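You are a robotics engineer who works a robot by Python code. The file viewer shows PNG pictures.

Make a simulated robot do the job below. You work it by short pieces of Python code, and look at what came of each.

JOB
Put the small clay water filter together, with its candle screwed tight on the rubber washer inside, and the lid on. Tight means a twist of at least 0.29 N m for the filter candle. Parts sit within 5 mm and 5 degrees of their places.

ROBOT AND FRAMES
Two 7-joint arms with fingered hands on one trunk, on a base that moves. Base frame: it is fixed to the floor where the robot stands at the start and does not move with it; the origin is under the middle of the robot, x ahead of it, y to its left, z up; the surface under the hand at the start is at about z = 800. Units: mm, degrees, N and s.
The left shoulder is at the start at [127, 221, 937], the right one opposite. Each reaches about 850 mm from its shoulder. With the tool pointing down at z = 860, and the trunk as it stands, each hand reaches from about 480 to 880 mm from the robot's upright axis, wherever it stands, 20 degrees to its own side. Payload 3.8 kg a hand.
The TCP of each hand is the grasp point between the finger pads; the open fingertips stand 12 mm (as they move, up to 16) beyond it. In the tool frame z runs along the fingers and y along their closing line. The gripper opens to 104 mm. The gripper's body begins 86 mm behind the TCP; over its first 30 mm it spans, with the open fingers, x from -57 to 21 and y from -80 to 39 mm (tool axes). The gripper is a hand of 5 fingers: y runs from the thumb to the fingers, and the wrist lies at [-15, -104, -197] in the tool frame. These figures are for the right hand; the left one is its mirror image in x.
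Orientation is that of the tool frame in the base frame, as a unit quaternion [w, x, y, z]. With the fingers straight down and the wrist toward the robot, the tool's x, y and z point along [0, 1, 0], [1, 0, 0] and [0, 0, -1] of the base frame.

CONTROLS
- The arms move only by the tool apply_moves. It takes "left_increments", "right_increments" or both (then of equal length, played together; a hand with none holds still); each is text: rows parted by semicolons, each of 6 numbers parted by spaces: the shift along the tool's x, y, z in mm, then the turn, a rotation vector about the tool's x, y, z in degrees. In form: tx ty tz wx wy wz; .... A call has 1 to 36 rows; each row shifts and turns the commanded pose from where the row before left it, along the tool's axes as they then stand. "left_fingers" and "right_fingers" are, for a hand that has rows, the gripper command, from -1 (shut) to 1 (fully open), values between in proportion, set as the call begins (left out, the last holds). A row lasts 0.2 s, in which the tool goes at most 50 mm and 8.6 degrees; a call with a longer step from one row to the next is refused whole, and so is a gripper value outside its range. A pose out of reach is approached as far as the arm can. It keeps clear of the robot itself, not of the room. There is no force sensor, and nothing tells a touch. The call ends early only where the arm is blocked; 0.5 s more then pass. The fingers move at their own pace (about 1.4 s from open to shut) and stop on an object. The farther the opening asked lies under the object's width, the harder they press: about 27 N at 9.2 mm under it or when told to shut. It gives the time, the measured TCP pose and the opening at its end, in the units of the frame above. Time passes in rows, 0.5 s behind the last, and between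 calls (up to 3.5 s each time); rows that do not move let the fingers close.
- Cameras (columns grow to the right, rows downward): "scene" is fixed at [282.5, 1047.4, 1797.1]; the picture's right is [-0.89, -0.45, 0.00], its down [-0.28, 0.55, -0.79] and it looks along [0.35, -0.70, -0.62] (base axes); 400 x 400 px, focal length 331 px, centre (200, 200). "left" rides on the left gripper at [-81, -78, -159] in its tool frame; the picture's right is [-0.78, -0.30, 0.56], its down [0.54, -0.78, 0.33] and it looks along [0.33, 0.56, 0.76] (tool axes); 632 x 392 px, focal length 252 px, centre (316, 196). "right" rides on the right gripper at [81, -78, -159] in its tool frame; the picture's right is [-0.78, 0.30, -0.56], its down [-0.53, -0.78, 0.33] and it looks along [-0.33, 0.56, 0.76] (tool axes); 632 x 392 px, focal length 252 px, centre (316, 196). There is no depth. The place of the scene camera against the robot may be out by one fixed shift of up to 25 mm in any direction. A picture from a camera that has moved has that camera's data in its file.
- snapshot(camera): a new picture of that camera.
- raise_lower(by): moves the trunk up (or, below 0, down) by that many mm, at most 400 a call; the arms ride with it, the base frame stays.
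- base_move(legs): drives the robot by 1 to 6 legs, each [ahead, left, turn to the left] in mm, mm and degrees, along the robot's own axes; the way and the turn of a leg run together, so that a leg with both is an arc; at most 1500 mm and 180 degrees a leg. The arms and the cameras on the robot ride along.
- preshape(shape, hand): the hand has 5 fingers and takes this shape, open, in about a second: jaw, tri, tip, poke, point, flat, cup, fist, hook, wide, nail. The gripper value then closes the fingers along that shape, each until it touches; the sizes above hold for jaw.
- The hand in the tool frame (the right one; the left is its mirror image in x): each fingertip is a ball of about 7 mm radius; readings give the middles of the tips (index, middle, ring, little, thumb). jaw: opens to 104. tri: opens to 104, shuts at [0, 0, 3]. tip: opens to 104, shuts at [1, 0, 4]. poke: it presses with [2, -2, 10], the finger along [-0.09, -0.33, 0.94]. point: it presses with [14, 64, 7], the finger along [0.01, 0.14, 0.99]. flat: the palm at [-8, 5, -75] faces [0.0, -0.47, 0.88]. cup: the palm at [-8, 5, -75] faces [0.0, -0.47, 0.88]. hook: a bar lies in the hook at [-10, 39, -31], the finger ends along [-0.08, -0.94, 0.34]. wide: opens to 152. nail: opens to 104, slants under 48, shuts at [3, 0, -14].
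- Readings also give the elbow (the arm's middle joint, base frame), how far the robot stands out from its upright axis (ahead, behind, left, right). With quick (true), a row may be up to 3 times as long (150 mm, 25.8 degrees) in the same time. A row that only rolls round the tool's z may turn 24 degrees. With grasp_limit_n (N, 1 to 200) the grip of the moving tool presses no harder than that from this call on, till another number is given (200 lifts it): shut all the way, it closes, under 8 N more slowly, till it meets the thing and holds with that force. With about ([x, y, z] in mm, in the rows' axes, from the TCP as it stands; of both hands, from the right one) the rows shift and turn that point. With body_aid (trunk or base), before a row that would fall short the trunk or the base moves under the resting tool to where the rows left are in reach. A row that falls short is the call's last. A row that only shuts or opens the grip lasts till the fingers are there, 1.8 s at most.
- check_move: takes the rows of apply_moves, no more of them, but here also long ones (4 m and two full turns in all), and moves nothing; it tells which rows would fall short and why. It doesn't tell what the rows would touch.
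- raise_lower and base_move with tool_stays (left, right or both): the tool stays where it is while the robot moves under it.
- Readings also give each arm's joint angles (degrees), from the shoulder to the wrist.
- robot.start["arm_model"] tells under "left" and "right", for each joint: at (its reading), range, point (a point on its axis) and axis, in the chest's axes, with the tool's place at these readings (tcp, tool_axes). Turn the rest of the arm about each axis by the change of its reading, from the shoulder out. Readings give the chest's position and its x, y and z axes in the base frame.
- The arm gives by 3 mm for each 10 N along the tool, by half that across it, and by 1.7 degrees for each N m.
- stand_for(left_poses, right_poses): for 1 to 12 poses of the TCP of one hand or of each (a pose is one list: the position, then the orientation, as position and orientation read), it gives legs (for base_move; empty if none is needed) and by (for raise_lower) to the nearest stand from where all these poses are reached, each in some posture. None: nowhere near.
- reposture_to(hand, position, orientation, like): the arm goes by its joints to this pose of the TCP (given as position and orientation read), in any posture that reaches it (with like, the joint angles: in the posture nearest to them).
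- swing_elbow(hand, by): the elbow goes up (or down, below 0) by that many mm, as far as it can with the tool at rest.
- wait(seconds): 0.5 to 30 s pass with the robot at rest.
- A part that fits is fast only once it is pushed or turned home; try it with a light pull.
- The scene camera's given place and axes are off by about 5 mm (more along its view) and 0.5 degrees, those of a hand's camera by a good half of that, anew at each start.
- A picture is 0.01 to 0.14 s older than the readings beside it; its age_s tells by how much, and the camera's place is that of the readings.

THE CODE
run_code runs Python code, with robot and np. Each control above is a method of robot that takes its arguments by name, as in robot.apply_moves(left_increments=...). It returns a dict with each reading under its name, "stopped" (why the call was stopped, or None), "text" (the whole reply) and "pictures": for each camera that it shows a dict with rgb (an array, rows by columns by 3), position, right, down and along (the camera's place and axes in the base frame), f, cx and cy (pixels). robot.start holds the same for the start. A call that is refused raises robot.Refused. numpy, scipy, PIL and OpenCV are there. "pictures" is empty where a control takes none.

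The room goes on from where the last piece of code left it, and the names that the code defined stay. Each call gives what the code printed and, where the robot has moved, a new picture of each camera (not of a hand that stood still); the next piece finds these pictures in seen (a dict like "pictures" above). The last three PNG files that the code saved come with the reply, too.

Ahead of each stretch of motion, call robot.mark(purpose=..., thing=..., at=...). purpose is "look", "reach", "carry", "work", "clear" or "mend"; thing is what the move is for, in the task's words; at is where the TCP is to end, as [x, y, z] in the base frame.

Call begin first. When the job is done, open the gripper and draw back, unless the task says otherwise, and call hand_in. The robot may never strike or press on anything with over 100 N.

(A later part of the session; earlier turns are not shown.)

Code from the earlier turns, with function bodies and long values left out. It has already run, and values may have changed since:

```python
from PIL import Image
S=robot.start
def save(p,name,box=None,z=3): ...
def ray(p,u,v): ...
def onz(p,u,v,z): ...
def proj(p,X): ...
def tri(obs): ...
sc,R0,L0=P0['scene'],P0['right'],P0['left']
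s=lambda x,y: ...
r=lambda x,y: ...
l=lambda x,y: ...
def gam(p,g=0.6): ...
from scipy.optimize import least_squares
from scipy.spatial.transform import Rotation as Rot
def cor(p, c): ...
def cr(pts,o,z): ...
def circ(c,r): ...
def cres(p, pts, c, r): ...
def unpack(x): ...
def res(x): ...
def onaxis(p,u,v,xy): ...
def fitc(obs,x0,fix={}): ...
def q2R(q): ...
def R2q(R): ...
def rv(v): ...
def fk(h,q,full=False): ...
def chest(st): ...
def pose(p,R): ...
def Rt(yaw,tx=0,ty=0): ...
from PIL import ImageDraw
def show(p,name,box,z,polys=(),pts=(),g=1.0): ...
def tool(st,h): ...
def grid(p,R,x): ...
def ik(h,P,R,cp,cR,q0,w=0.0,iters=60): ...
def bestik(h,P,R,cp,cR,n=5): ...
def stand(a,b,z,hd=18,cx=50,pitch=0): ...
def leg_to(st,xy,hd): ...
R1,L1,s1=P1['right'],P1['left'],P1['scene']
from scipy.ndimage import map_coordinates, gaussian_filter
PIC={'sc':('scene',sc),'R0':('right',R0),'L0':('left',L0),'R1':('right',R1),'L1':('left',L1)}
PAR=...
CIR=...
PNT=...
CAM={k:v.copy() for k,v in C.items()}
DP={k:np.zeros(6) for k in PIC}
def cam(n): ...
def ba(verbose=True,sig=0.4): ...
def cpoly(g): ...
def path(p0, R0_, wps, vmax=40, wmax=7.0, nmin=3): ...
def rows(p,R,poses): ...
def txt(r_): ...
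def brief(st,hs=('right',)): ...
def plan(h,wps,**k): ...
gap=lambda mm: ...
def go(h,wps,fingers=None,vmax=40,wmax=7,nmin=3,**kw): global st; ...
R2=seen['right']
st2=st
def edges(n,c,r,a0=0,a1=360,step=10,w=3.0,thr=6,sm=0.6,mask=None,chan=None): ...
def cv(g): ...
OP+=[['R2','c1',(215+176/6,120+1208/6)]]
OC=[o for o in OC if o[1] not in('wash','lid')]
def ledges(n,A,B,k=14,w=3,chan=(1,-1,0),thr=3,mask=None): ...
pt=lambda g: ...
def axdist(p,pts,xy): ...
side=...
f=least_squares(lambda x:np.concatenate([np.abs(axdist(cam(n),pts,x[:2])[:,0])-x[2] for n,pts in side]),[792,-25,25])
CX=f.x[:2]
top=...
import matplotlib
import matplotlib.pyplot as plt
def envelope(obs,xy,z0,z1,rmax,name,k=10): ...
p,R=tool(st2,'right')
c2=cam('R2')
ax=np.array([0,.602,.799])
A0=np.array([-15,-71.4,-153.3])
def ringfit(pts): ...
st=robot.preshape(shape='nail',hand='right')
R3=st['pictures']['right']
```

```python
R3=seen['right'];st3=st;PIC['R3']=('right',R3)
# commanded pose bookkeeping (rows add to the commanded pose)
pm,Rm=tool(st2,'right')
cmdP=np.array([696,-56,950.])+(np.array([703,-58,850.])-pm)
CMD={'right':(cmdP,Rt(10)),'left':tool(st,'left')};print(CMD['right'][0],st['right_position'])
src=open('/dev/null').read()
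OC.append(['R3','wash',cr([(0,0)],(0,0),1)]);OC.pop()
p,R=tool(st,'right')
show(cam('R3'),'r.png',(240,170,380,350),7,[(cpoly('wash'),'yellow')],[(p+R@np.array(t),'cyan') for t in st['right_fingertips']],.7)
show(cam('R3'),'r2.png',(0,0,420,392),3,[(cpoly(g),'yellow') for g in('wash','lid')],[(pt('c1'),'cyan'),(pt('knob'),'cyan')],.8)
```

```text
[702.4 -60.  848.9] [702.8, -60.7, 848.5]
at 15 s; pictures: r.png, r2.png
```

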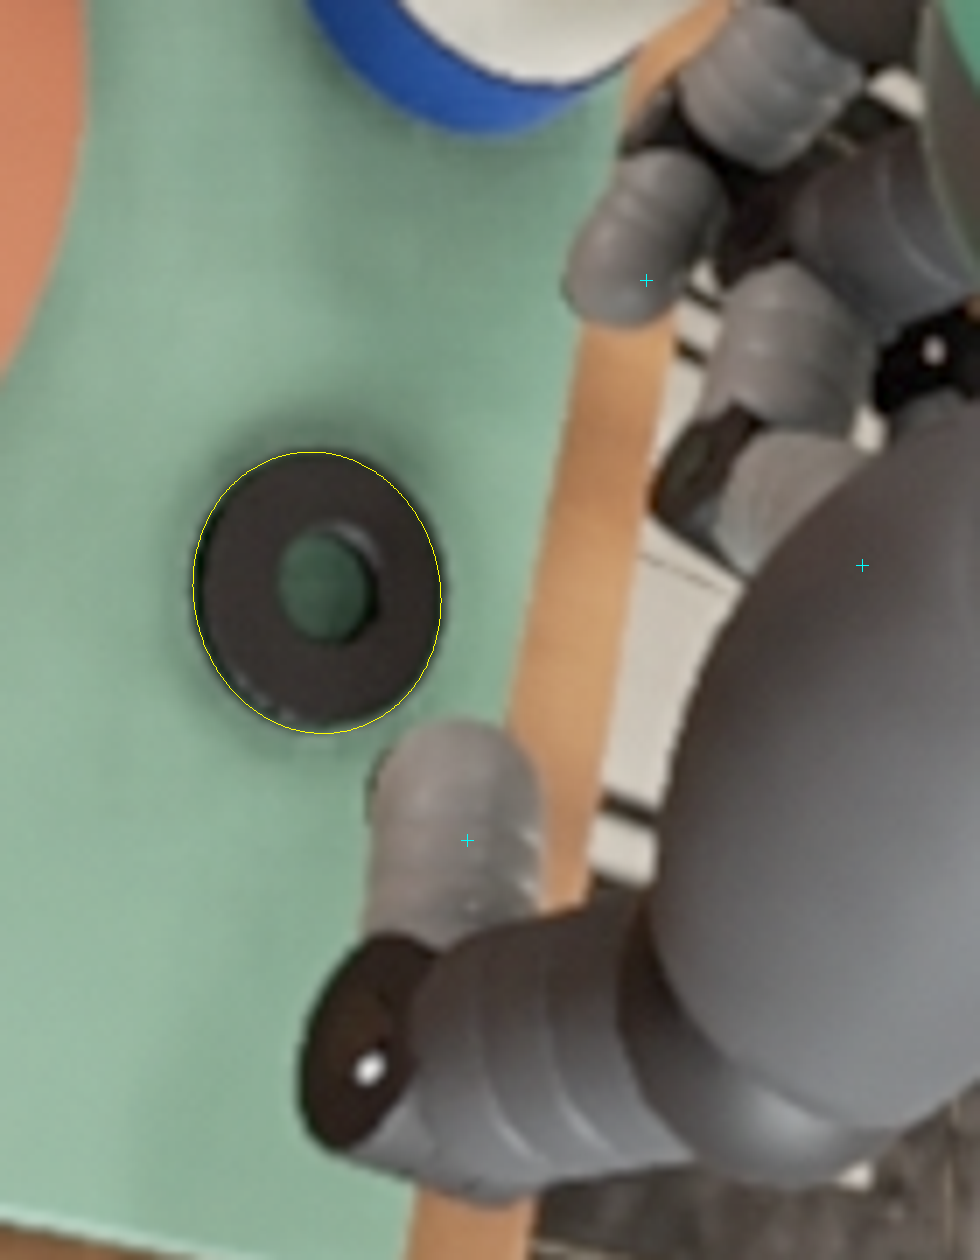

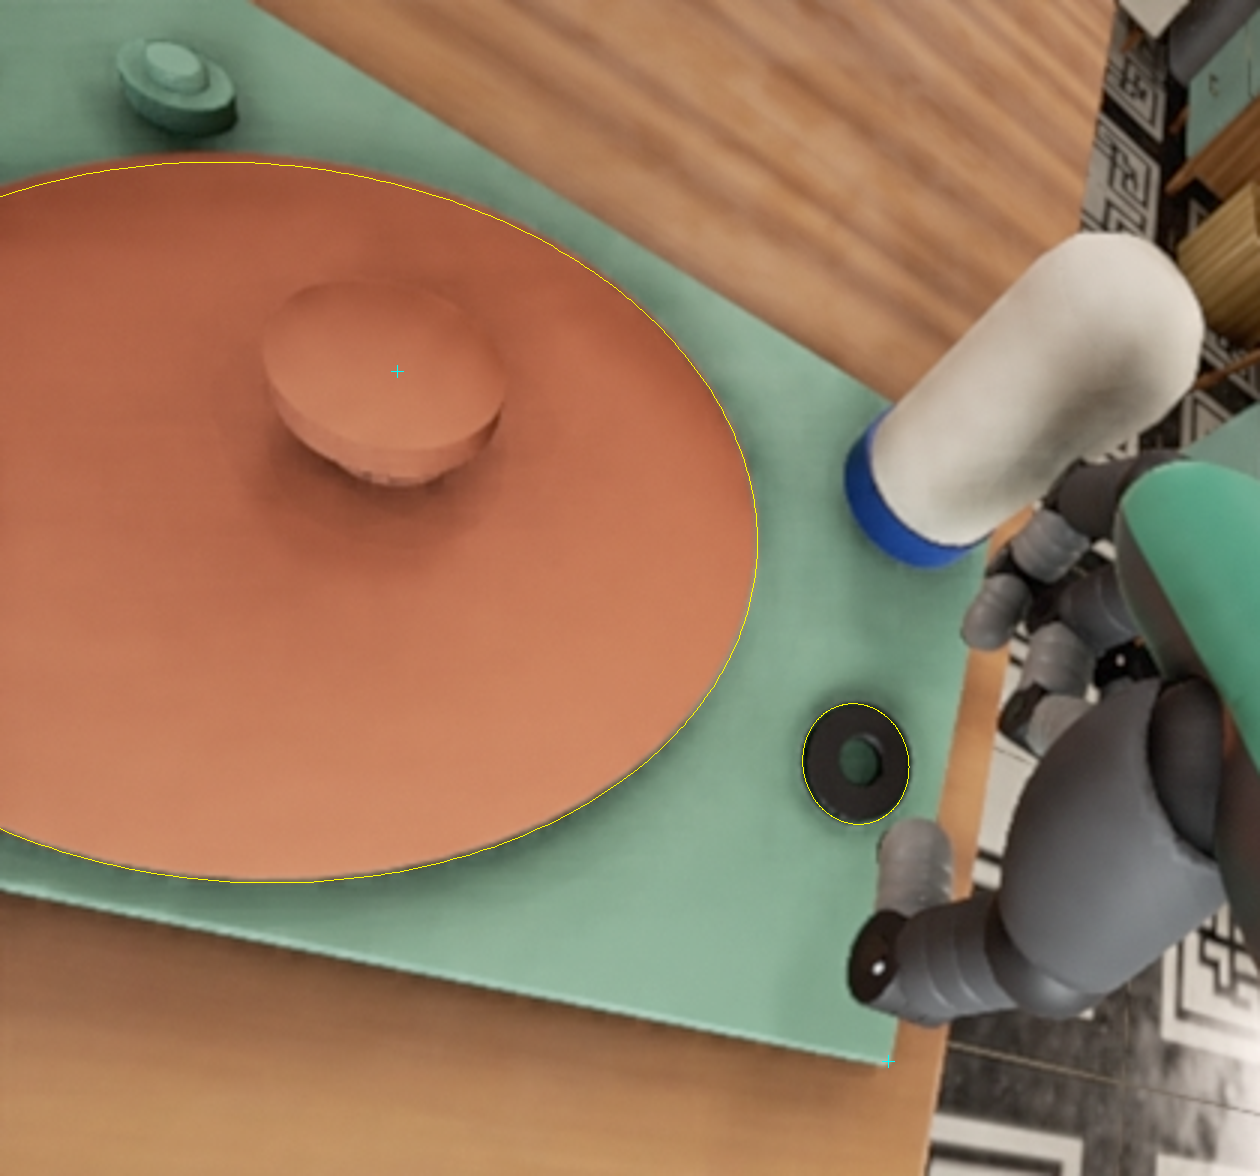

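```python
OT=[('right',np.array(st2['right_fingertips'][0]),(319.2,212.0),(1.0,1.3)),('right',np.array(st3['right_fingertips'][0]),(329.9,208.5),(1.0,1.5)),('right',np.array(st3['right_fingertips'][4]),(305.0,289),(1.0,4))]
def toolcam(h,stt,pic):
    p,R=tool(stt,h);q=dict(pic);q['position']=R.T@(pic['position']-p)
    for k in('right','down','along'):q[k]=R.T@pic[k]
    return q
for a,b in((S,R0),(st2,R2),(st3,R3)):
    q=toolcam('right',a,b);print(q['position'],q['right'].round(4),q['along'].round(4))
TC={'right':toolcam('right',st3,R3),'left':toolcam('left',S,L0)}
WT={'lid':0.4}
def ba(verbose=True,sig=0.4):
    ks=list(PAR);hp=[n for n in PIC if PIC[n][0]!='scene']
    def un(x):
        pa=dict(zip(ks,x));o=len(ks)
        cm={c:x[o+6*i:o+6*i+6] for i,c in enumerate(('scene','right','left'))};o+=18
        dp={n:x[o+6*i:o+6*i+6] for i,n in enumerate(hp)}
        return pa,cm,dp
    p0=dict(PAR)
    def rs_(x,parts=False):
        pa,cm,dp=un(x);cs={n:cor(PIC[n][1],cm[PIC[n][0]]+dp.get(n,0)) for n in PIC};o=[]
        for n,g,pts in OC:
            v=[pa[k] for k in CIR[g]];o.append(cres(cs[n],pts,v[:3],v[3])/sig*min(1,np.sqrt(10/len(pts)))*WT.get(g,1))
        for n,g,uv in OP:o.append((proj(cs[n],[pa[k] for k in PNT[g]])-uv)/0.6)
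        if parts:return o
        for c,X,uv,sg in OT:o.append((proj(cor(TC[c],cm[c]),X)-uv)/sg)
        o+=[cm['scene']/[.5,.5,.5,14,14,14],cm['right']/[.3,.3,.3,2.5,2.5,3.5],cm['left']/[.3,.3,.3,2.5,2.5,3.5]]+[dp[n]/[.1,.1,.1,.7,.7,.7] for n in hp]
        o.append(np.array([(pa[k]-p0[k])/200 for k in ks]))
        return np.concatenate(o)
    x0=np.r_[[PAR[k] for k in ks],CAM['scene'],CAM['right'],CAM['left'],np.concatenate([DP.get(n,np.zeros(6)) for n in hp])]
    f=least_squares(rs_,x0,loss='soft_l1',f_scale=1.5,max_nfev=20)
    pa,cm,dp=un(f.x);PAR.update(pa);CAM.update(cm);DP.update(dp)
    sd=np.sqrt(np.diag(np.linalg.inv(f.jac.T@f.jac)))
    if verbose:
        print(', '.join(f'{k} {PAR[k]:.1f}±{sd[i]:.1f}' for i,k in enumerate(ks)));print(CAM)
        print([(a[0],a[1],round(float(np.sqrt(np.mean(r_**2))),1)) for a,r_ in zip(OC+OP,rs_(f.x,True)) if np.sqrt(np.mean(r_**2))>1.2])
OC.append(['R3','wash',edges('R3',*cv('wash'),step=15,w=2)])
OC.append(['R3','lid',edges('R3',*cv('lid'),step=10,w=3,chan=(1,-1,0),mask=lambda u:u[1]>130)])
PAR.update(pinx=725.7,piny=169.4,pinz=817);PNT['pin']=('pinx','piny','pinz')
OP+=[['R3','pin',(174/3,61/3)],['R2','pin',(397/5,55+93/5)],['R0','pin',(140+288/8,140+188/8)],['R3','c1',(890/3,1064/3)]]
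ba()
A,B=pt('c1'),pt('c1')+(pt('c3')-pt('c2'))*.3
d=(B-A)/np.linalg.norm(B-A);nr=np.array([-d[1],d[0],0])
for n in('R0','R1','R2','R3','L0'):
    E=ledges(n,A,B,w=3.5,thr=8);print(n,len(E),[round(float(np.median([(onz(cam(n),u,v,z)-A)@nr for u,v in E])),1) for z in(802,806,810,814)])
```

```text
[  80.57  -78.43 -161.9 ] [-0.78  0.3  -0.56] [-0.33  0.56  0.76]
[  80.45  -76.78 -158.41] [-0.78  0.3  -0.56] [-0.33  0.56  0.76]
[  81.91  -78.28 -160.58] [-0.78  0.3  -0.56] [-0.34  0.56  0.76]
Ux 637.2±2.0, Uy 265.3±1.0, Uz 975.6±2.9, Uro 80.2±0.4, Uri 70.4±0.3, seatz 823.1±3.4, seatr 19.7±0.3, studz 845.1±3.8, Ldx 680.3±1.9, Ldy 69.1±1.2, Ldz 823.9±3.0, Ldr 82.0±0.4, Wx 702.1±2.0, Wy -58.3±1.4, Wz 816.0±3.2, Wr 17.0±0.1, Lx 679.5±2.7, Ly 654.8±2.1, Lz 967.0±3.3, Lro 78.0±0.6, Lri 66.3±0.5, matz 807.7±3.5, c1x 646.6±1.9, c1y -111.8±1.9, c2x 500.1±2.3, c2y 336.6±1.7, c3x 691.3±2.6, c3y 398.5±1.5, pegx 618.1±2.1, pegy 133.3±1.3, pegz 819.5±3.9, knz 867.5±3.2, frz 826.3±3.4, frr 55.6±0.4, pinx 723.1±2.1, piny 167.5±1.6, pinz 822.9±3.1
{'scene': array([-0.01, -0.57, -0.1 , 11.11,  6.  , -9.08]), 'right': array([ 0.34,  0.25, -0.02,  1.4 , -1.49,  4.03]), 'left': array([ 0.1 , -0.11,  0.29,  2.79,  0.52, -7.52])}
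[]
R0 14 [-2.3, -0.5, 1.2, 3.0]
R1 5 [-5.6, -2.5, 0.7, 3.8]
R2 14 [-2.4, -0.4, 1.5, 3.5]
R3 2 [-3.5, -1.1, 1.3, 3.7]
L0 14 [-6.6, -3.0, 0.5, 4.1]
at 15 s; pictures: none, as the robot has not moved
```

```python
def Mof(q):
    M=np.stack([q['right'],q['down'],q['along']],1);U_,_,Vt=np.linalg.svd(M);return U_@Vt
Mr=Rot.from_matrix([Mof(toolcam('right',a,b)) for a,b in((S,R0),(st2,R2),(st3,R3))]).mean().as_matrix()
TC['right'].update(position=np.array([81,-78,-159.3]),right=Mr[:,0],down=Mr[:,1],along=Mr[:,2])
TC['left']['position']=np.array([-81,-78,-159.3])
ba(False)
def toolof(n):
    c,pic=PIC[n];q=cor(pic,DP.get(n,np.zeros(6)));R=Mof(q)@Mof(TC[c]).T
    return q['position']-R@TC[c]['position'],R
p,R=toolof('R3');Wv=np.array(cv('wash')[0]);print('tool',p,R.round(3),'washer',Wv,'in tool',R.T@(Wv-p),CAM['right'])
def go(h,wps,fingers=None,vmax=40,wmax=7,nmin=3,hold=0,**kw):
    global st
    r_=rows(*CMD[h],path(*CMD[h],wps,vmax=vmax,wmax=wmax,nmin=nmin))
    if hold:r_=np.vstack([r_,np.zeros((hold,6))])
    a={h+'_increments':txt(r_)}
    c=robot.check_move(**a)
    if not c['text'].startswith('every row is in reach'): raise Exception(c['text'])
    if fingers is not None:a[h+'_fingers']=fingers
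    st=robot.apply_moves(**a,**kw);CMD[h]=(np.array(wps[-1][0],float),wps[-1][1]);brief(st,(h,));print('  cmd',CMD[h][0]);return st
def grip(h,val,**kw):
    global st
    st=robot.apply_moves(**{h+'_increments':'0 0 0 0 0 0',h+'_fingers':val},**kw);brief(st,(h,));return st
tgt=Wv-R@np.array([1.6,-0.3,0]);tgt[2]=Wv[2]-4-8-1
d=tgt-p;print(d)
robot.mark(purpose="reach",thing="rubber washer",at=[float(v) for v in tgt])
cp_=CMD['right'][0]
go('right',[(cp_+d*[1,1,.5],Rt(10)),(cp_+d,Rt(10))],vmax=10)
```

```text
tool [702.37 -60.14 849.56] [[-0.18  0.98 -0.  ]
 [ 0.98  0.18  0.  ]
 [ 0.    0.   -1.  ]] washer [702.22 -58.15 816.39] in tool [ 1.84  0.2  33.19] [ 0.34  0.25 -0.02  1.59 -1.8   3.78]
[  0.43   0.47 -46.18]
t 16.3 stopped None
right [702.6 -59.3 803.8] y [0.98 0.18 0.  ] z [-0.    0.01 -1.  ] gap 45.0 q [58.5, 57.8, -100.6, 88.5, -158.8, 35.4, -96.4] elbow [441.8, -294.6, 1209.3]
  tips [[0.6, 29.3, -14.3], [-9.5, -4.6, -46.8], [-25.6, -7.2, -55.1], [-36.6, -7.9, -61.0], [1.5, -30.4, -15.2]]
  cmd [702.83 -59.53 802.72]
at 16 s; pictures: scene, right
```

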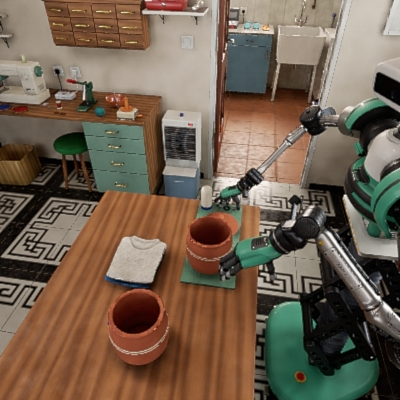

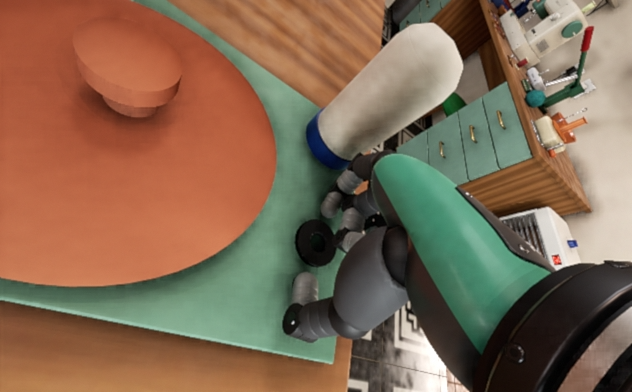

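```python
R4=seen['right'];st4=st;PIC['R4']=('right',R4)
p,R=toolof('R4');print(p)
show(cam('R4'),'r.png',(270,165,380,345),7,[(cpoly('wash'),'yellow')],[(p+R@np.array(t),'cyan') for t in st['right_fingertips']],.55)
save(gam(R4,.5),'r2.png',(288,212,345,275),16)
OC.append(['R4','wash',edges('R4',*cv('wash'),step=15,w=3,mask=lambda u:u[0]<325)])
OP+=[['R4','c1',(333.5,364.3)]]
ba();p,R=toolof('R4');Wv=np.array(cv('wash')[0]);print('tool',p,'washer',Wv,'in tool',R.T@(Wv-p))
```

```text
[701.41 -59.41 803.9 ]
Ux 636.8±1.9, Uy 265.6±1.0, Uz 976.5±2.7, Uro 80.2±0.3, Uri 70.4±0.3, seatz 823.9±3.1, seatr 19.7±0.3, studz 846.1±3.5, Ldx 679.9±1.8, Ldy 69.6±1.1, Ldz 824.7±2.7, Ldr 82.0±0.4, Wx 701.7±1.9, Wy -57.7±1.3, Wz 816.6±2.8, Wr 17.0±0.1, Lx 678.9±2.6, Ly 654.8±2.0, Lz 968.1±3.2, Lro 77.9±0.6, Lri 66.2±0.5, matz 809.9±3.1, c1x 646.1±1.8, c1y -110.8±1.7, c2x 499.5±2.3, c2y 336.9±1.6, c3x 690.4±2.5, c3y 398.7±1.5, pegx 617.6±2.0, pegy 133.8±1.3, pegz 820.5±3.7, knz 868.3±3.0, frz 827.2±3.1, frr 55.6±0.3, pinx 722.6±2.0, piny 168.0±1.6, pinz 823.7±2.9
{'scene': array([ 0.01, -0.54, -0.12, 10.76,  6.12, -8.71]), 'right': array([ 0.32,  0.19, -0.03,  1.75, -1.87,  3.44]), 'left': array([ 0.09, -0.12,  0.31,  2.21,  0.47, -8.06])}
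[]
tool [701.87 -59.94 803.99] washer [701.68 -57.74 816.6 ] in tool [  2.27   0.2  -12.61]
at 16 s; pictures: r.png, r2.png
```

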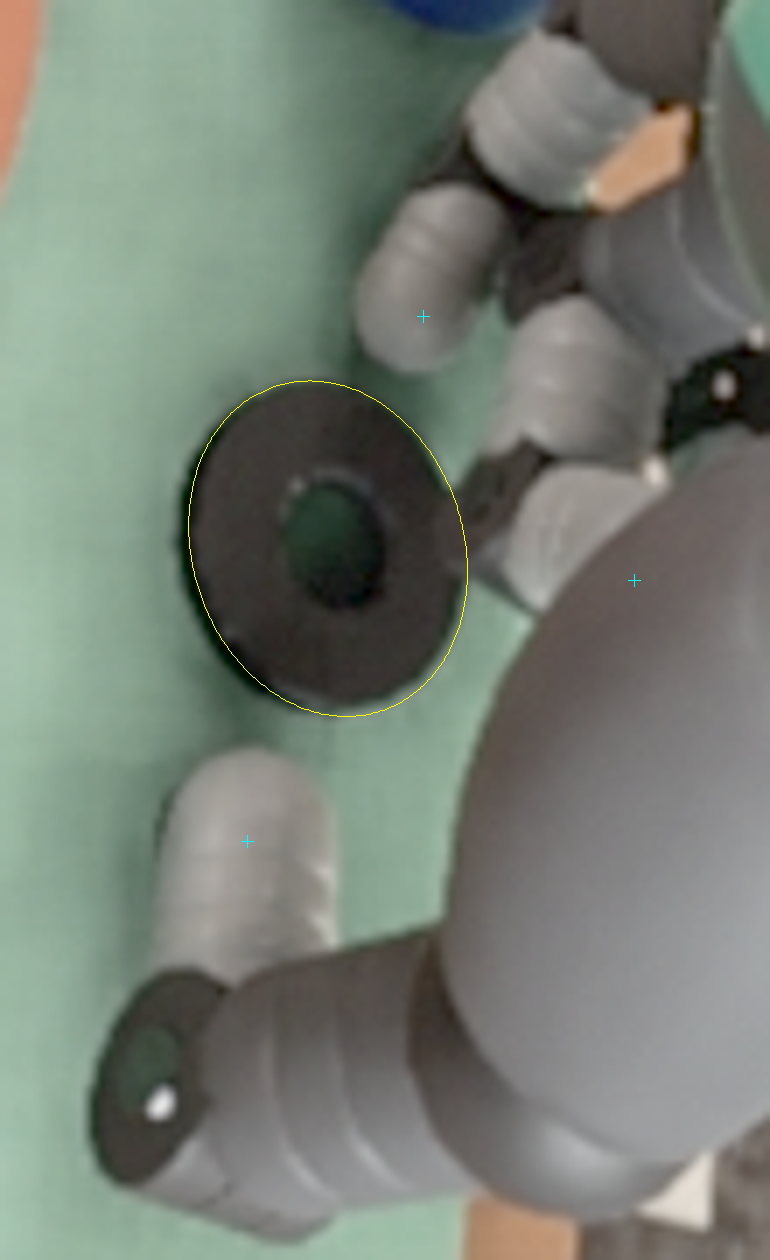

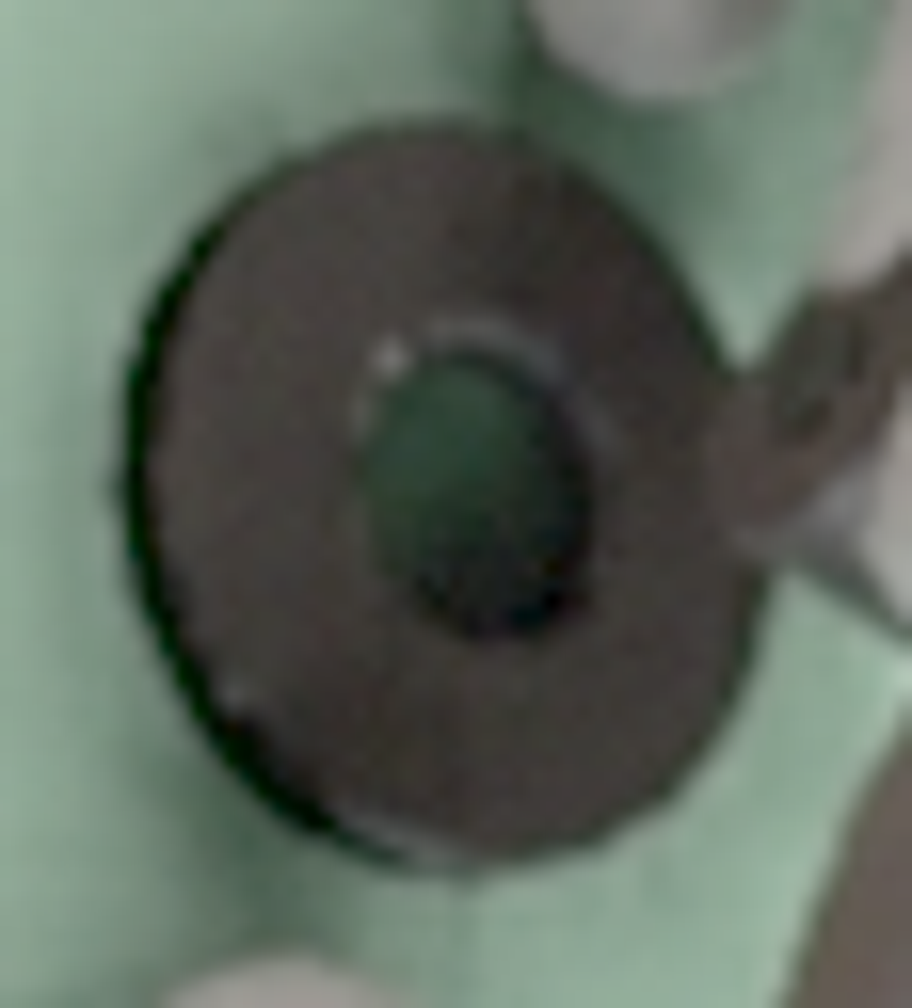

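```python
cp_=CMD['right'][0]
go('right',[(cp_+Rt(10)@np.array([0.7,0,2.8]),Rt(10))],vmax=3,nmin=2)
grip('right',-1,grasp_limit_n=5)
```

```text
t 17.4 stopped None
right [702.4 -58.8 803.4] y [0.98 0.18 0.  ] z [-0.    0.01 -1.  ] gap 45.0 q [58.4, 57.6, -100.5, 88.3, -159.0, 35.4, -96.3] elbow [440.3, -290.1, 1208.3]
  tips [[1.1, 30.1, -14.0], [-9.5, -4.6, -46.8], [-25.6, -7.2, -55.1], [-36.6, -7.9, -61.0], [1.5, -30.4, -15.2]]
  cmd [702.71 -58.84 799.92]
t 18.1 stopped None
right [702.9 -57.7 802.8] y [0.98 0.18 0.  ] z [ 0.    0.01 -1.  ] gap 35.5 q [58.3, 57.5, -100.5, 88.2, -159.2, 35.3, -96.1] elbow [441.3, -289.3, 1207.4]
  tips [[2.9, 22.9, -14.2], [-9.5, -4.6, -46.8], [-25.6, -7.2, -55.1], [-36.6, -7.9, -61.0], [0.5, -24.9, -16.0]]
at 18 s; pictures: scene, right
```

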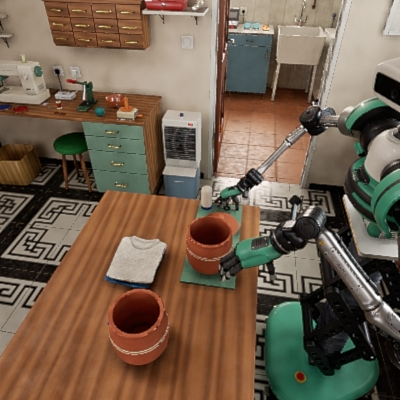

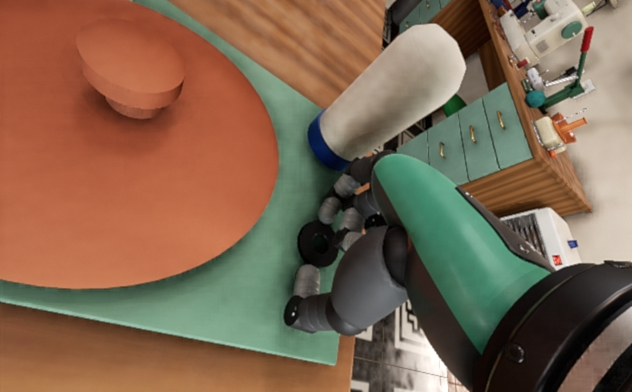

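```python
R5=seen['right'];print(R5['age_s'])
sn=robot.snapshot(camera='right');print(sn['text'])
save(gam(sn['pictures']['right'],.55),'r.png',(280,185,360,300),10)
```

```text
0.046
taken
at 18 s; pictures: r.png
```

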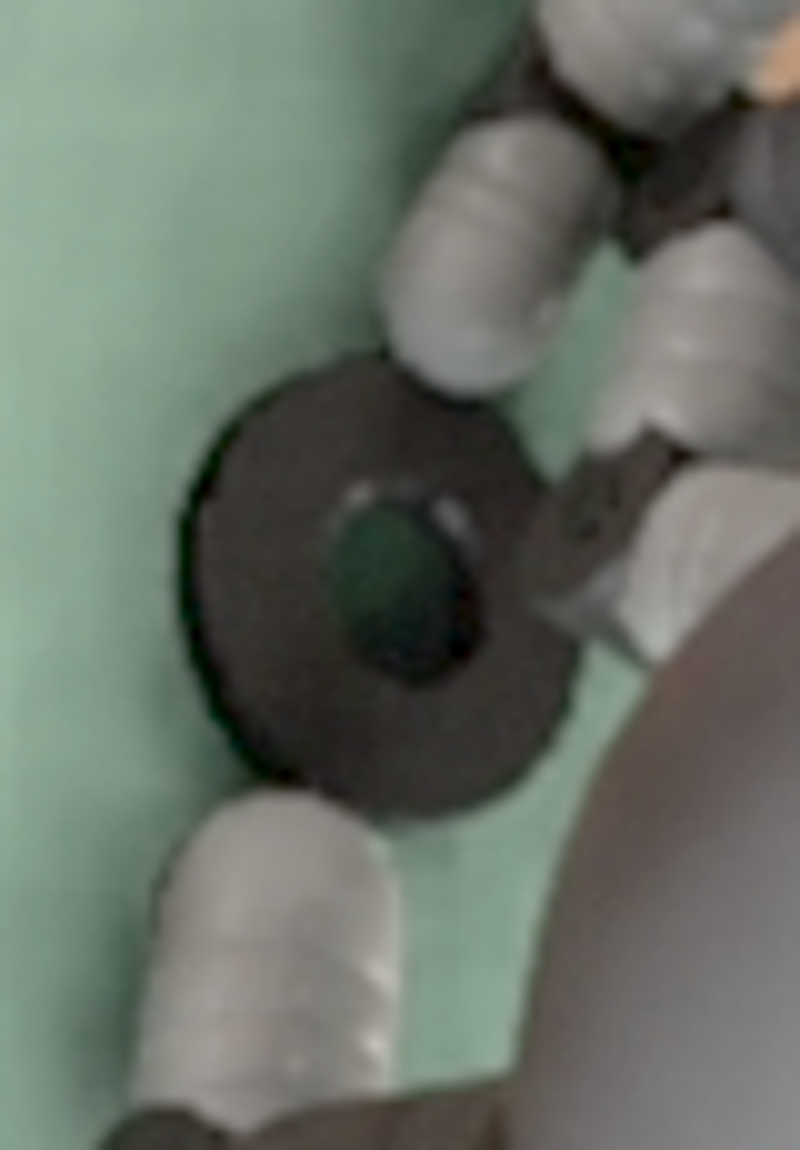

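```python
robot.mark(purpose="carry",thing="rubber washer",at=[637,266,835])
cp_=CMD['right'][0]
go('right',[(cp_+[0,0,50],Rt(10))],vmax=7.5)
```

```text
t 20.3 stopped None
right [702.7 -60.5 849.2] y [ 0.98  0.18 -0.  ] z [-0.  0. -1.] gap 25.9 q [65.6, 63.1, -102.9, 97.1, -153.2, 39.4, -100.3] elbow [438.3, -311.3, 1236.1]
  tips [[2.3, 20.4, -12.7], [-9.4, -3.0, -57.2], [-25.6, -5.8, -65.1], [-37.9, -6.2, -68.7], [2.0, -22.0, -15.4]]
  cmd [702.71 -58.84 849.92]
at 20 s; pictures: scene, right
```

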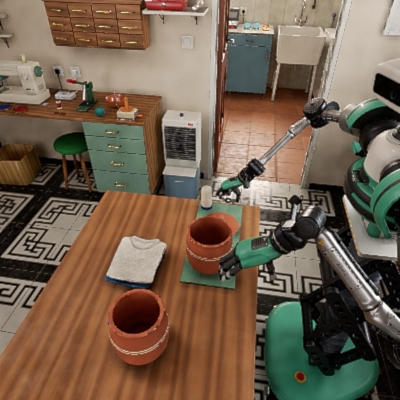

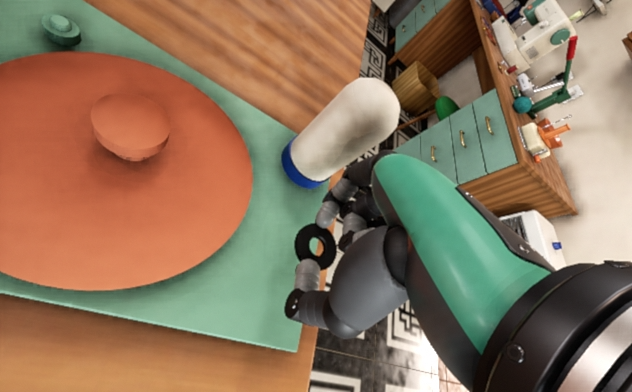

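```python
R6=seen['right'];st6=st;PIC['R6']=('right',R6)
save(gam(R6,.55),'r.png',(280,190,360,300),10)
save(gam(R6,.5),'r2.png',(288,216,345,276),16)
```

```text
at 20 s; pictures: r.png, r2.png
```

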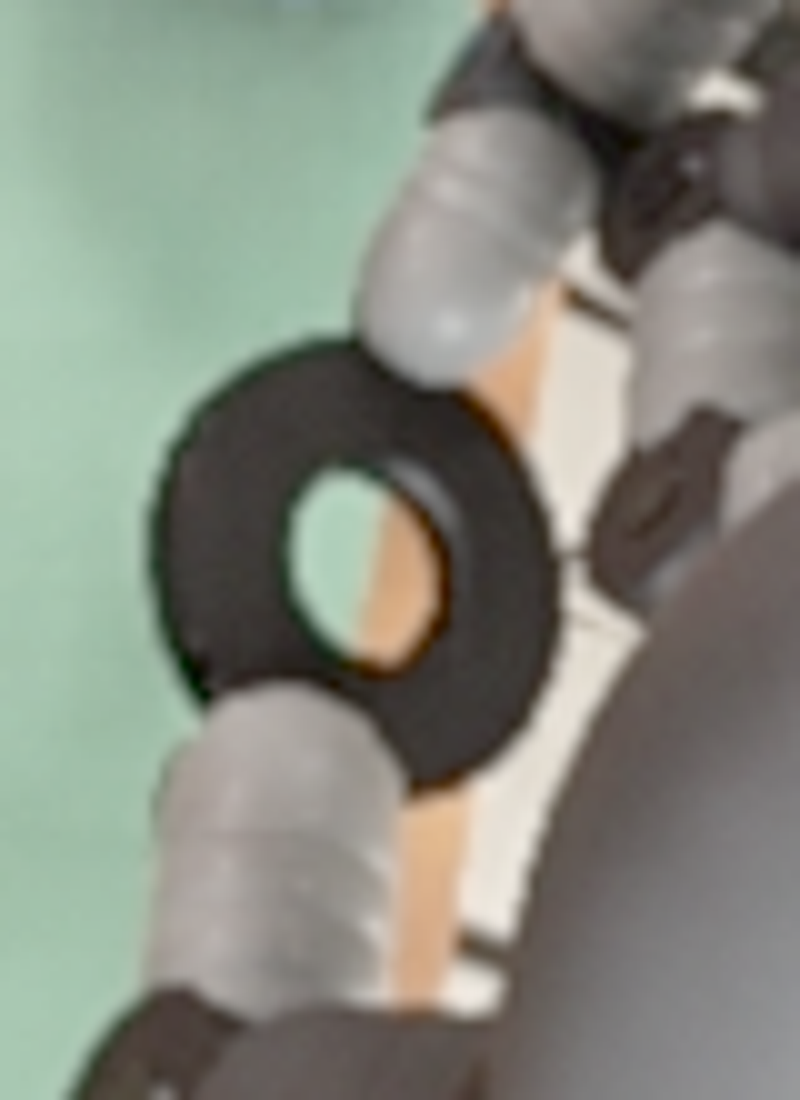

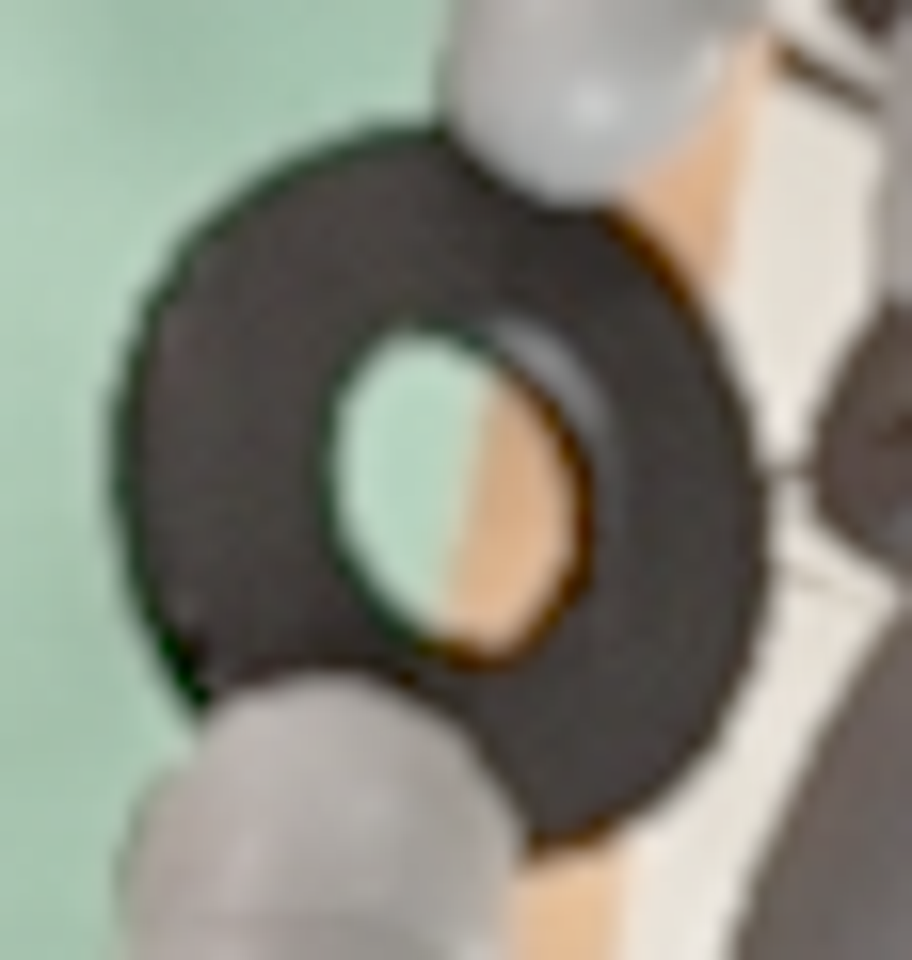

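```python
def radial_edges(pic,c,r0,r1,angs,sign):
    im=gaussian_filter(pic['rgb'].astype(float).mean(2),0.4);out=[];ts=np.arange(r0,r1,.05)
    for a in np.radians(angs):
        nn=np.array([np.cos(a),np.sin(a)]);q=np.array(c)+ts[:,None]*nn-.5
        g=sign*np.gradient(map_coordinates(im,q.T[::-1],order=3),.05);i=g.argmax()
        if 2<i<len(ts)-3 and g[i]>8:out.append(np.array(c)+ts[i]*nn)
    return np.array(out)
def cres3(p,pts,c,Rm,r):
    q=dict(p);q['position']=Rm.T@(p['position']-c)
    for k in('right','down','along'):q[k]=Rm.T@p[k]
    return cres(q,pts,np.zeros(3),r)
def wres(p,outer,inner,c,Rm,Ro,Ri,t):
    n_=Rm[:,2]*t/2
    o=np.min([cres3(p,outer,c+s_*n_,Rm,Ro) for s_ in(-1,-.5,0,.5,1)],0)
    if len(inner)==0:return o
    return np.r_[o,np.max([cres3(p,inner,c+s_*n_,Rm,Ri) for s_ in(-1,1)],0)]
tc=cor(TC['right'],CAM['right'])
out4=radial_edges(R4,(316,243),17,28,np.r_[25:290:8,295:335:8],1)
out3=radial_edges(R3,(285.5,254.5),14,24,np.arange(0,360,10),1)
def wedges(pic,c=(315.8,246.5),angs=np.r_[-55:72:6,145:265:6]):
    return radial_edges(pic,c,16,28,angs,1),radial_edges(pic,c,4,14,np.arange(0,360,12),-1)
out6,in6=wedges(R6)
W0=np.array(cv('wash')[0])
f=least_squares(lambda x:np.r_[wres(cam('R4'),out4,[],x[:3],np.eye(3),x[3],7,x[4]),wres(cam('R3'),out3,[],x[:3],np.eye(3),x[3],7,x[4]),(x[:3]-W0)/5],np.r_[W0,16.3,3]);print('flat',f.x,f.fun.std())
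Ro,tW=f.x[3],f.x[4]
def fitw(outer,inner,Ro,tW=None):
    f=least_squares(lambda x:wres(tc,outer,inner,x[:3],rv([x[3],x[4],0]),Ro,x[5],x[6] if tW is None else tW),[2,0,-11,0,0,7.3,3],loss='soft_l1',f_scale=.3);return f.x,f.fun.std()
print(fitw(out6,in6,Ro));print(fitw(out6,in6,Ro,tW))
im=Image.fromarray(gam(R6,.5)['rgb']).crop((288,216,345,276)).resize((57*14,60*14),Image.BICUBIC);d_=ImageDraw.Draw(im)
for u,v in (np.vstack([out6,in6])-[288,216])*14:d_.ellipse([u-2,v-2,u+2,v+2],fill='red')
im.save('r.png')
```

```text
flat [700.11 -56.45 820.12  16.17   4.15] 0.829632259304124
(array([  1.79,  -2.8 , -13.54,   0.03,  -2.57,   6.7 ,   3.19]), np.float64(0.12936791929592784))
(array([  1.23,  -2.26, -12.45,   0.71,  -1.8 ,   7.05,   3.  ]), np.float64(0.1699125627729687))
at 20 s; pictures: r.png
```

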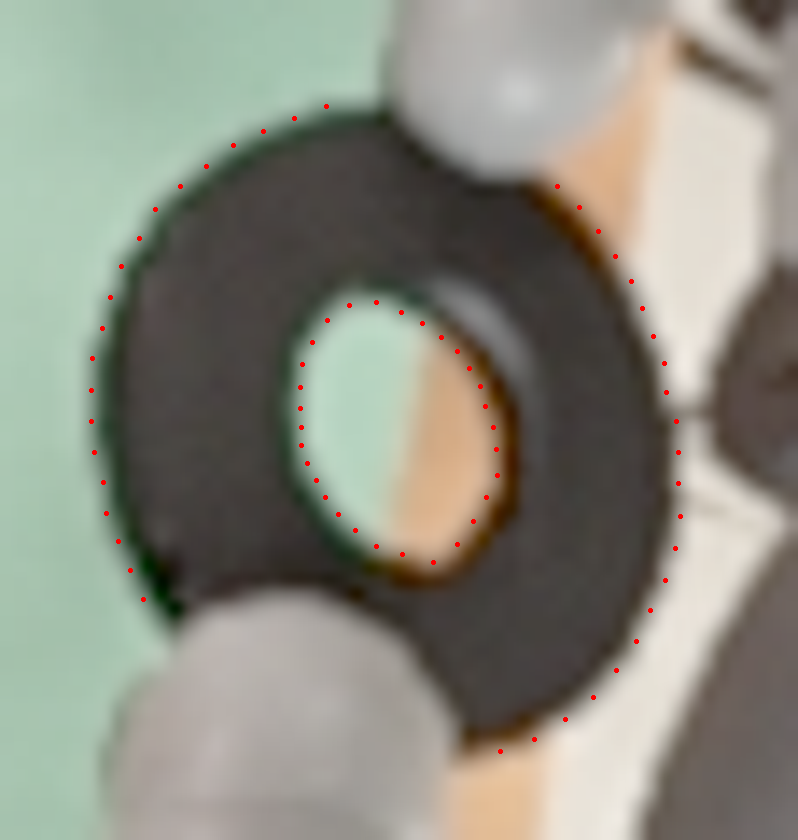

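```python
f=least_squares(lambda x:np.r_[wres(cam('R4'),out4,[],W0+x[:3],np.eye(3),x[3],7,3.2),wres(cam('R3'),out3,[],W0+x[:3],np.eye(3),x[3],7,3.2),x[:3]/1.0],np.r_[0,0,0,16.3],loss='cauchy',f_scale=.3);print('flat',f.x,np.median(np.abs(f.fun)))
Ro=f.x[3];xw,_=fitw(out6,in6,Ro,3.2);print(xw)
wt=np.array([1.3,-2.3,-12.5])
YAW=35;RW=Rt(YAW,16.5,0)
Uc=np.array([PAR['Ux'],PAR['Uy'],0])
off=rv([0,0,YAW])@np.array([-8,7,0])
hov=Uc+off+[0,0,1000]-RW@wt
robot.mark(purpose="carry",thing="rubber washer",at=[float(v) for v in Uc+[0,0,843]-RW@wt])
go('right',[([697,-48,925],Rt(11,1,0)),([672,70,1005],Rt(20,8,0)),(hov+[8,-45,22],Rt(32,15,0)),(hov,RW)],vmax=32)
```

```text
flat [-0.07  0.05  0.21 16.49] 0.13294678805858914
[  0.28  -1.41 -10.73  -0.01  -2.61   6.81   3.  ]
t 23.9 stopped None
right [622.7 266.9 987. ] y [ 0.79  0.55 -0.28] z [-0.23 -0.16 -0.96] gap 26.0 q [82.2, 17.5, -94.9, 80.0, -113.0, 67.4, -129.7] elbow [514.9, -87.5, 1261.7]
  tips [[2.3, 20.4, -12.7], [-9.4, -3.0, -57.2], [-24.5, -4.9, -63.9], [-37.9, -6.2, -68.7], [0.7, -21.8, -14.0]]
  cmd [625.89 264.95 987.36]
at 24 s; pictures: scene, right
```

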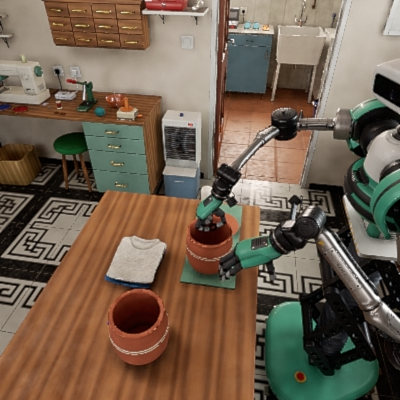

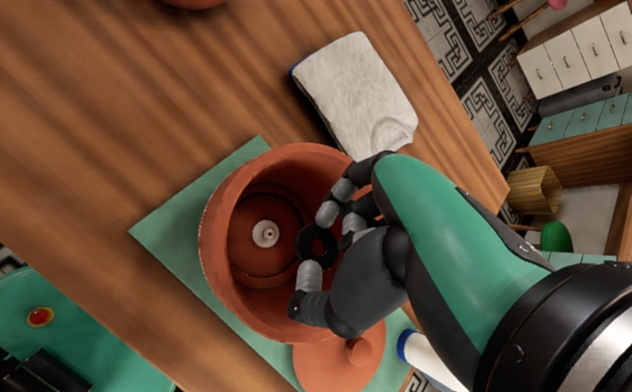

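```python
R7=seen['right'];st7=st;PIC['R7']=('right',R7);del PIC['R6']
p,R=toolof('R7');print(p,np.degrees(Rot.from_matrix(R@CMD['right'][1].T).as_rotvec()))
show(cam('R7'),'r.png',(120,125,400,360),4.5,[(cpoly(g),'cyan') for g in('Uo','Ui','seat','fr')],[(pt(g),'yellow') for g in('stud','c2','c3','knob')],.7)
save(gam(R7,.8),'r2.png',(247,215,285,253),24)
```

```text
[622.71 265.81 988.31] [-0.09 -0.18  0.22]
at 24 s; pictures: r.png, r2.png
```

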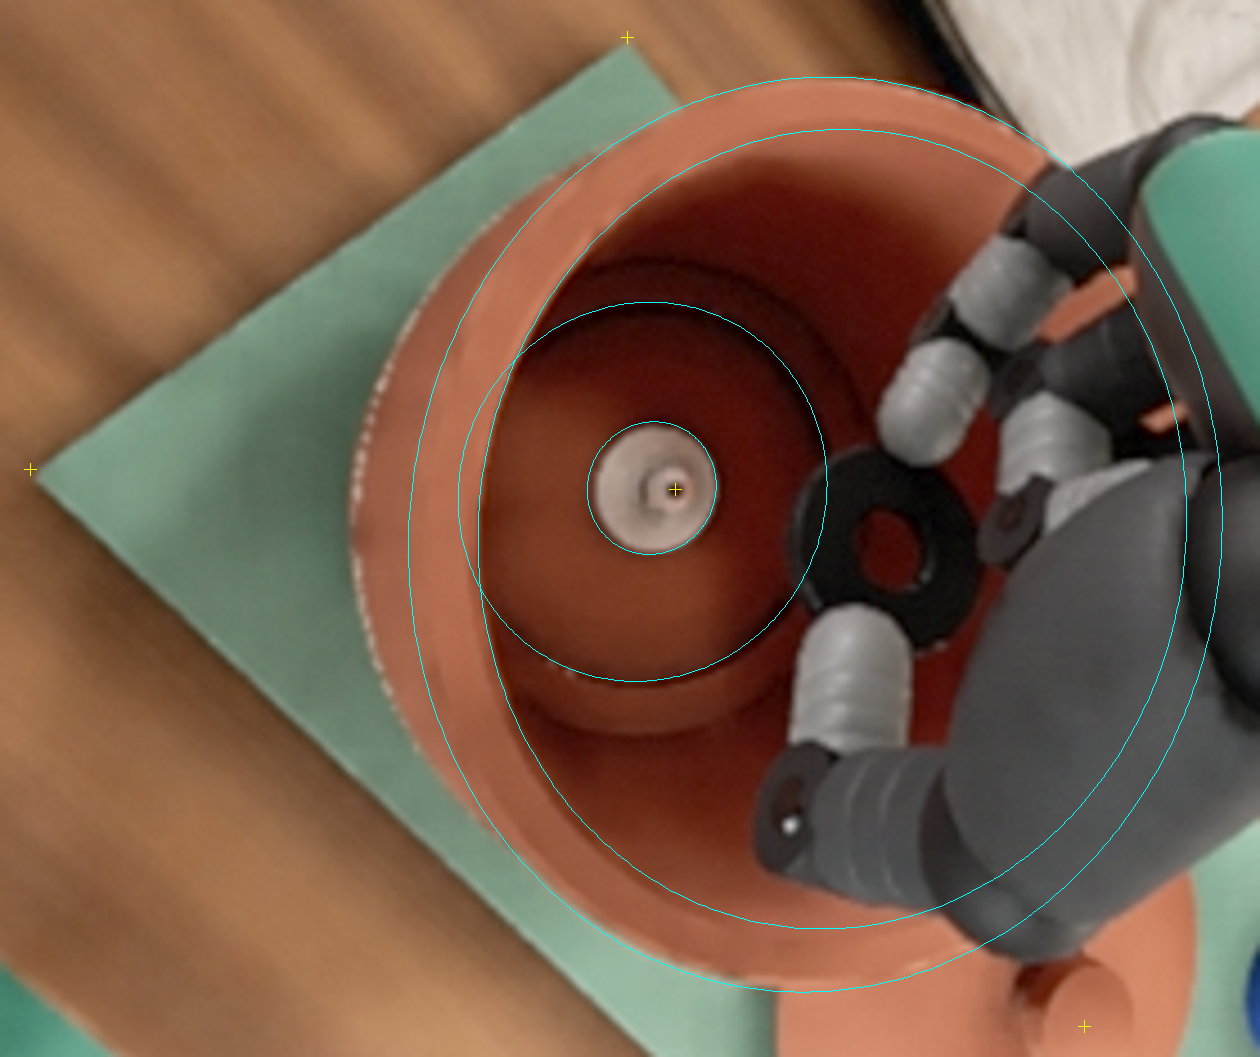

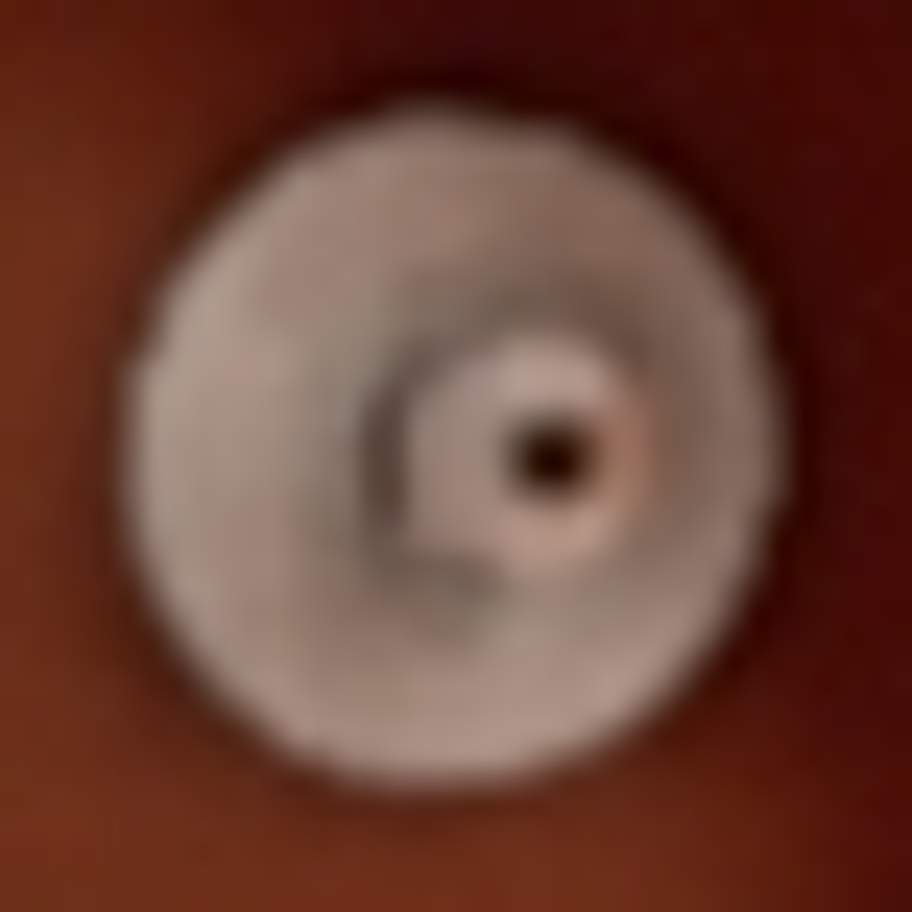

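```python
def darkdot(pic,c,rad=2.6):
    im=pic['rgb'].astype(float).mean(2);c=np.array(c,float)
    for _ in range(4):
        yy,xx=np.mgrid[int(c[1])-6:int(c[1])+7,int(c[0])-6:int(c[0])+7];dd=np.hypot(xx+.5-c[0],yy+.5-c[1]);sub=im[yy,xx]
        bg=np.median(sub[(dd>rad)&(dd<rad+1.2)]);w=np.clip(bg*.85-sub,0,None)*(dd<=rad)
        c=np.array([(w*(xx+.5)).sum(),(w*(yy+.5)).sum()])/w.sum()
    return c
OC=[o for o in OC if not(o[1]=='seat' and o[0]=='R1')]
OC+=[['R1','seat',edges('R1',*cv('seat'),step=15,w=2)],['R7','seat',edges('R7',*cv('seat'),step=12,w=2.5)],
     ['R7','Ui',edges('R7',*cv('Ui'),step=5,w=3,mask=lambda u:u[0]<250 and u[1]<285)],
     ['R7','Uo',edges('R7',*cv('Uo'),step=5,w=3,mask=lambda u:275<u[0]<345 and u[1]<170)]]
OP=[o for o in OP if o[1]!='stud']+[['R7','stud',darkdot(R7,(270,234))],['R1','stud',darkdot(R1,(190.2,287.8),1.8)],['R0','stud',darkdot(R0,(91,160.3),2.2)]]
print(OP[-3:]);ba()
def wfit(pic,Ro=16.49):
    o,i=wedges(pic);f=least_squares(lambda x:wres(cor(TC['right'],CAM['right']),o,i,x[:3],rv([x[3],x[4],0]),Ro,6.8,3.2),[1,-2,-11,0,0],loss='cauchy',f_scale=.3);return f.x,len(o),len(i),np.median(np.abs(f.fun))
print(wfit(R6),wfit(R7))
def rel(n,wt):
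    p,R=toolof(n);w=p+R@wt;d=w-pt('stud');print('washer',w,'minus stud',d,'in yaw frame (fwd,left)',(rv([0,0,-YAW])@d));return d
wt=wfit(R6)[0][:3];d=rel('R7',wt)
```

```text
[['R7', 'stud', array([270.11, 234.1 ])], ['R1', 'stud', array([190.01, 288.2 ])], ['R0', 'stud', array([ 91.02, 160.24])]]
Ux 636.9±1.6, Uy 265.5±0.9, Uz 976.8±2.5, Uro 80.0±0.3, Uri 70.4±0.2, seatz 827.6±2.9, seatr 18.2±0.2, studz 845.8±3.2, Ldx 680.0±1.6, Ldy 69.5±1.1, Ldz 824.8±2.6, Ldr 82.0±0.4, Wx 701.8±1.7, Wy -57.8±1.2, Wz 816.8±2.7, Wr 17.0±0.1, Lx 679.1±2.0, Ly 654.5±1.9, Lz 968.1±2.9, Lro 77.9±0.6, Lri 66.2±0.5, matz 810.0±3.0, c1x 646.3±1.6, c1y -110.8±1.7, c2x 499.6±2.0, c2y 336.8±1.6, c3x 690.6±2.0, c3y 398.5±1.4, pegx 617.8±1.7, pegy 133.7±1.2, pegz 820.5±3.6, knz 868.4±2.9, frz 827.6±2.9, frr 55.5±0.3, pinx 722.8±1.8, piny 168.0±1.6, pinz 823.7±2.8
{'scene': array([ 0.01, -0.55, -0.11, 10.79,  5.99, -8.45]), 'right': array([ 0.34,  0.22, -0.03,  1.67, -1.86,  3.46]), 'left': array([ 0.1 , -0.12,  0.3 ,  2.25,  0.37, -7.96])}
[('R1', 'Uo', 1.2), ('R1', 'Ui', 1.2), ('R7', 'Uo', 2.7)]
(array([  0.26,  -1.34, -10.68,  -0.1 ,  -2.65]), 42, 30, np.float64(0.07805482972676507)) (array([-2.99,  0.81, -8.25,  1.49, -1.4 ]), 29, 7, np.float64(0.1548307135855086))
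washer [623.93 267.22 998.78] minus stud [-12.94   1.68 152.94] in yaw frame (fwd,left) [ -9.64   8.79 152.94]
at 24 s; pictures: none, as the robot has not moved
```

```python
Y=rv([0,0,YAW]);cp_=CMD['right'][0]
want=Y@np.array([-3,3.5,50]);mv=want-d
go('right',[(cp_+[0,0,-60]+mv*[.15,.15,0],RW),(cp_+mv,RW)],vmax=16)
```

```text
t 26.3 stopped None
right [634.2 265.  886.2] y [ 0.79  0.55 -0.28] z [-0.23 -0.16 -0.96] gap 25.6 q [73.3, 12.7, -99.3, 67.5, -117.6, 56.5, -132.2] elbow [503.9, -65.8, 1214.6]
  tips [[2.3, 20.3, -14.2], [-9.4, -3.0, -57.2], [-24.5, -4.9, -63.9], [-37.9, -6.2, -68.7], [1.6, -21.7, -14.4]]
  cmd [634.36 264.42 884.42]
at 26 s; pictures: scene, right
```

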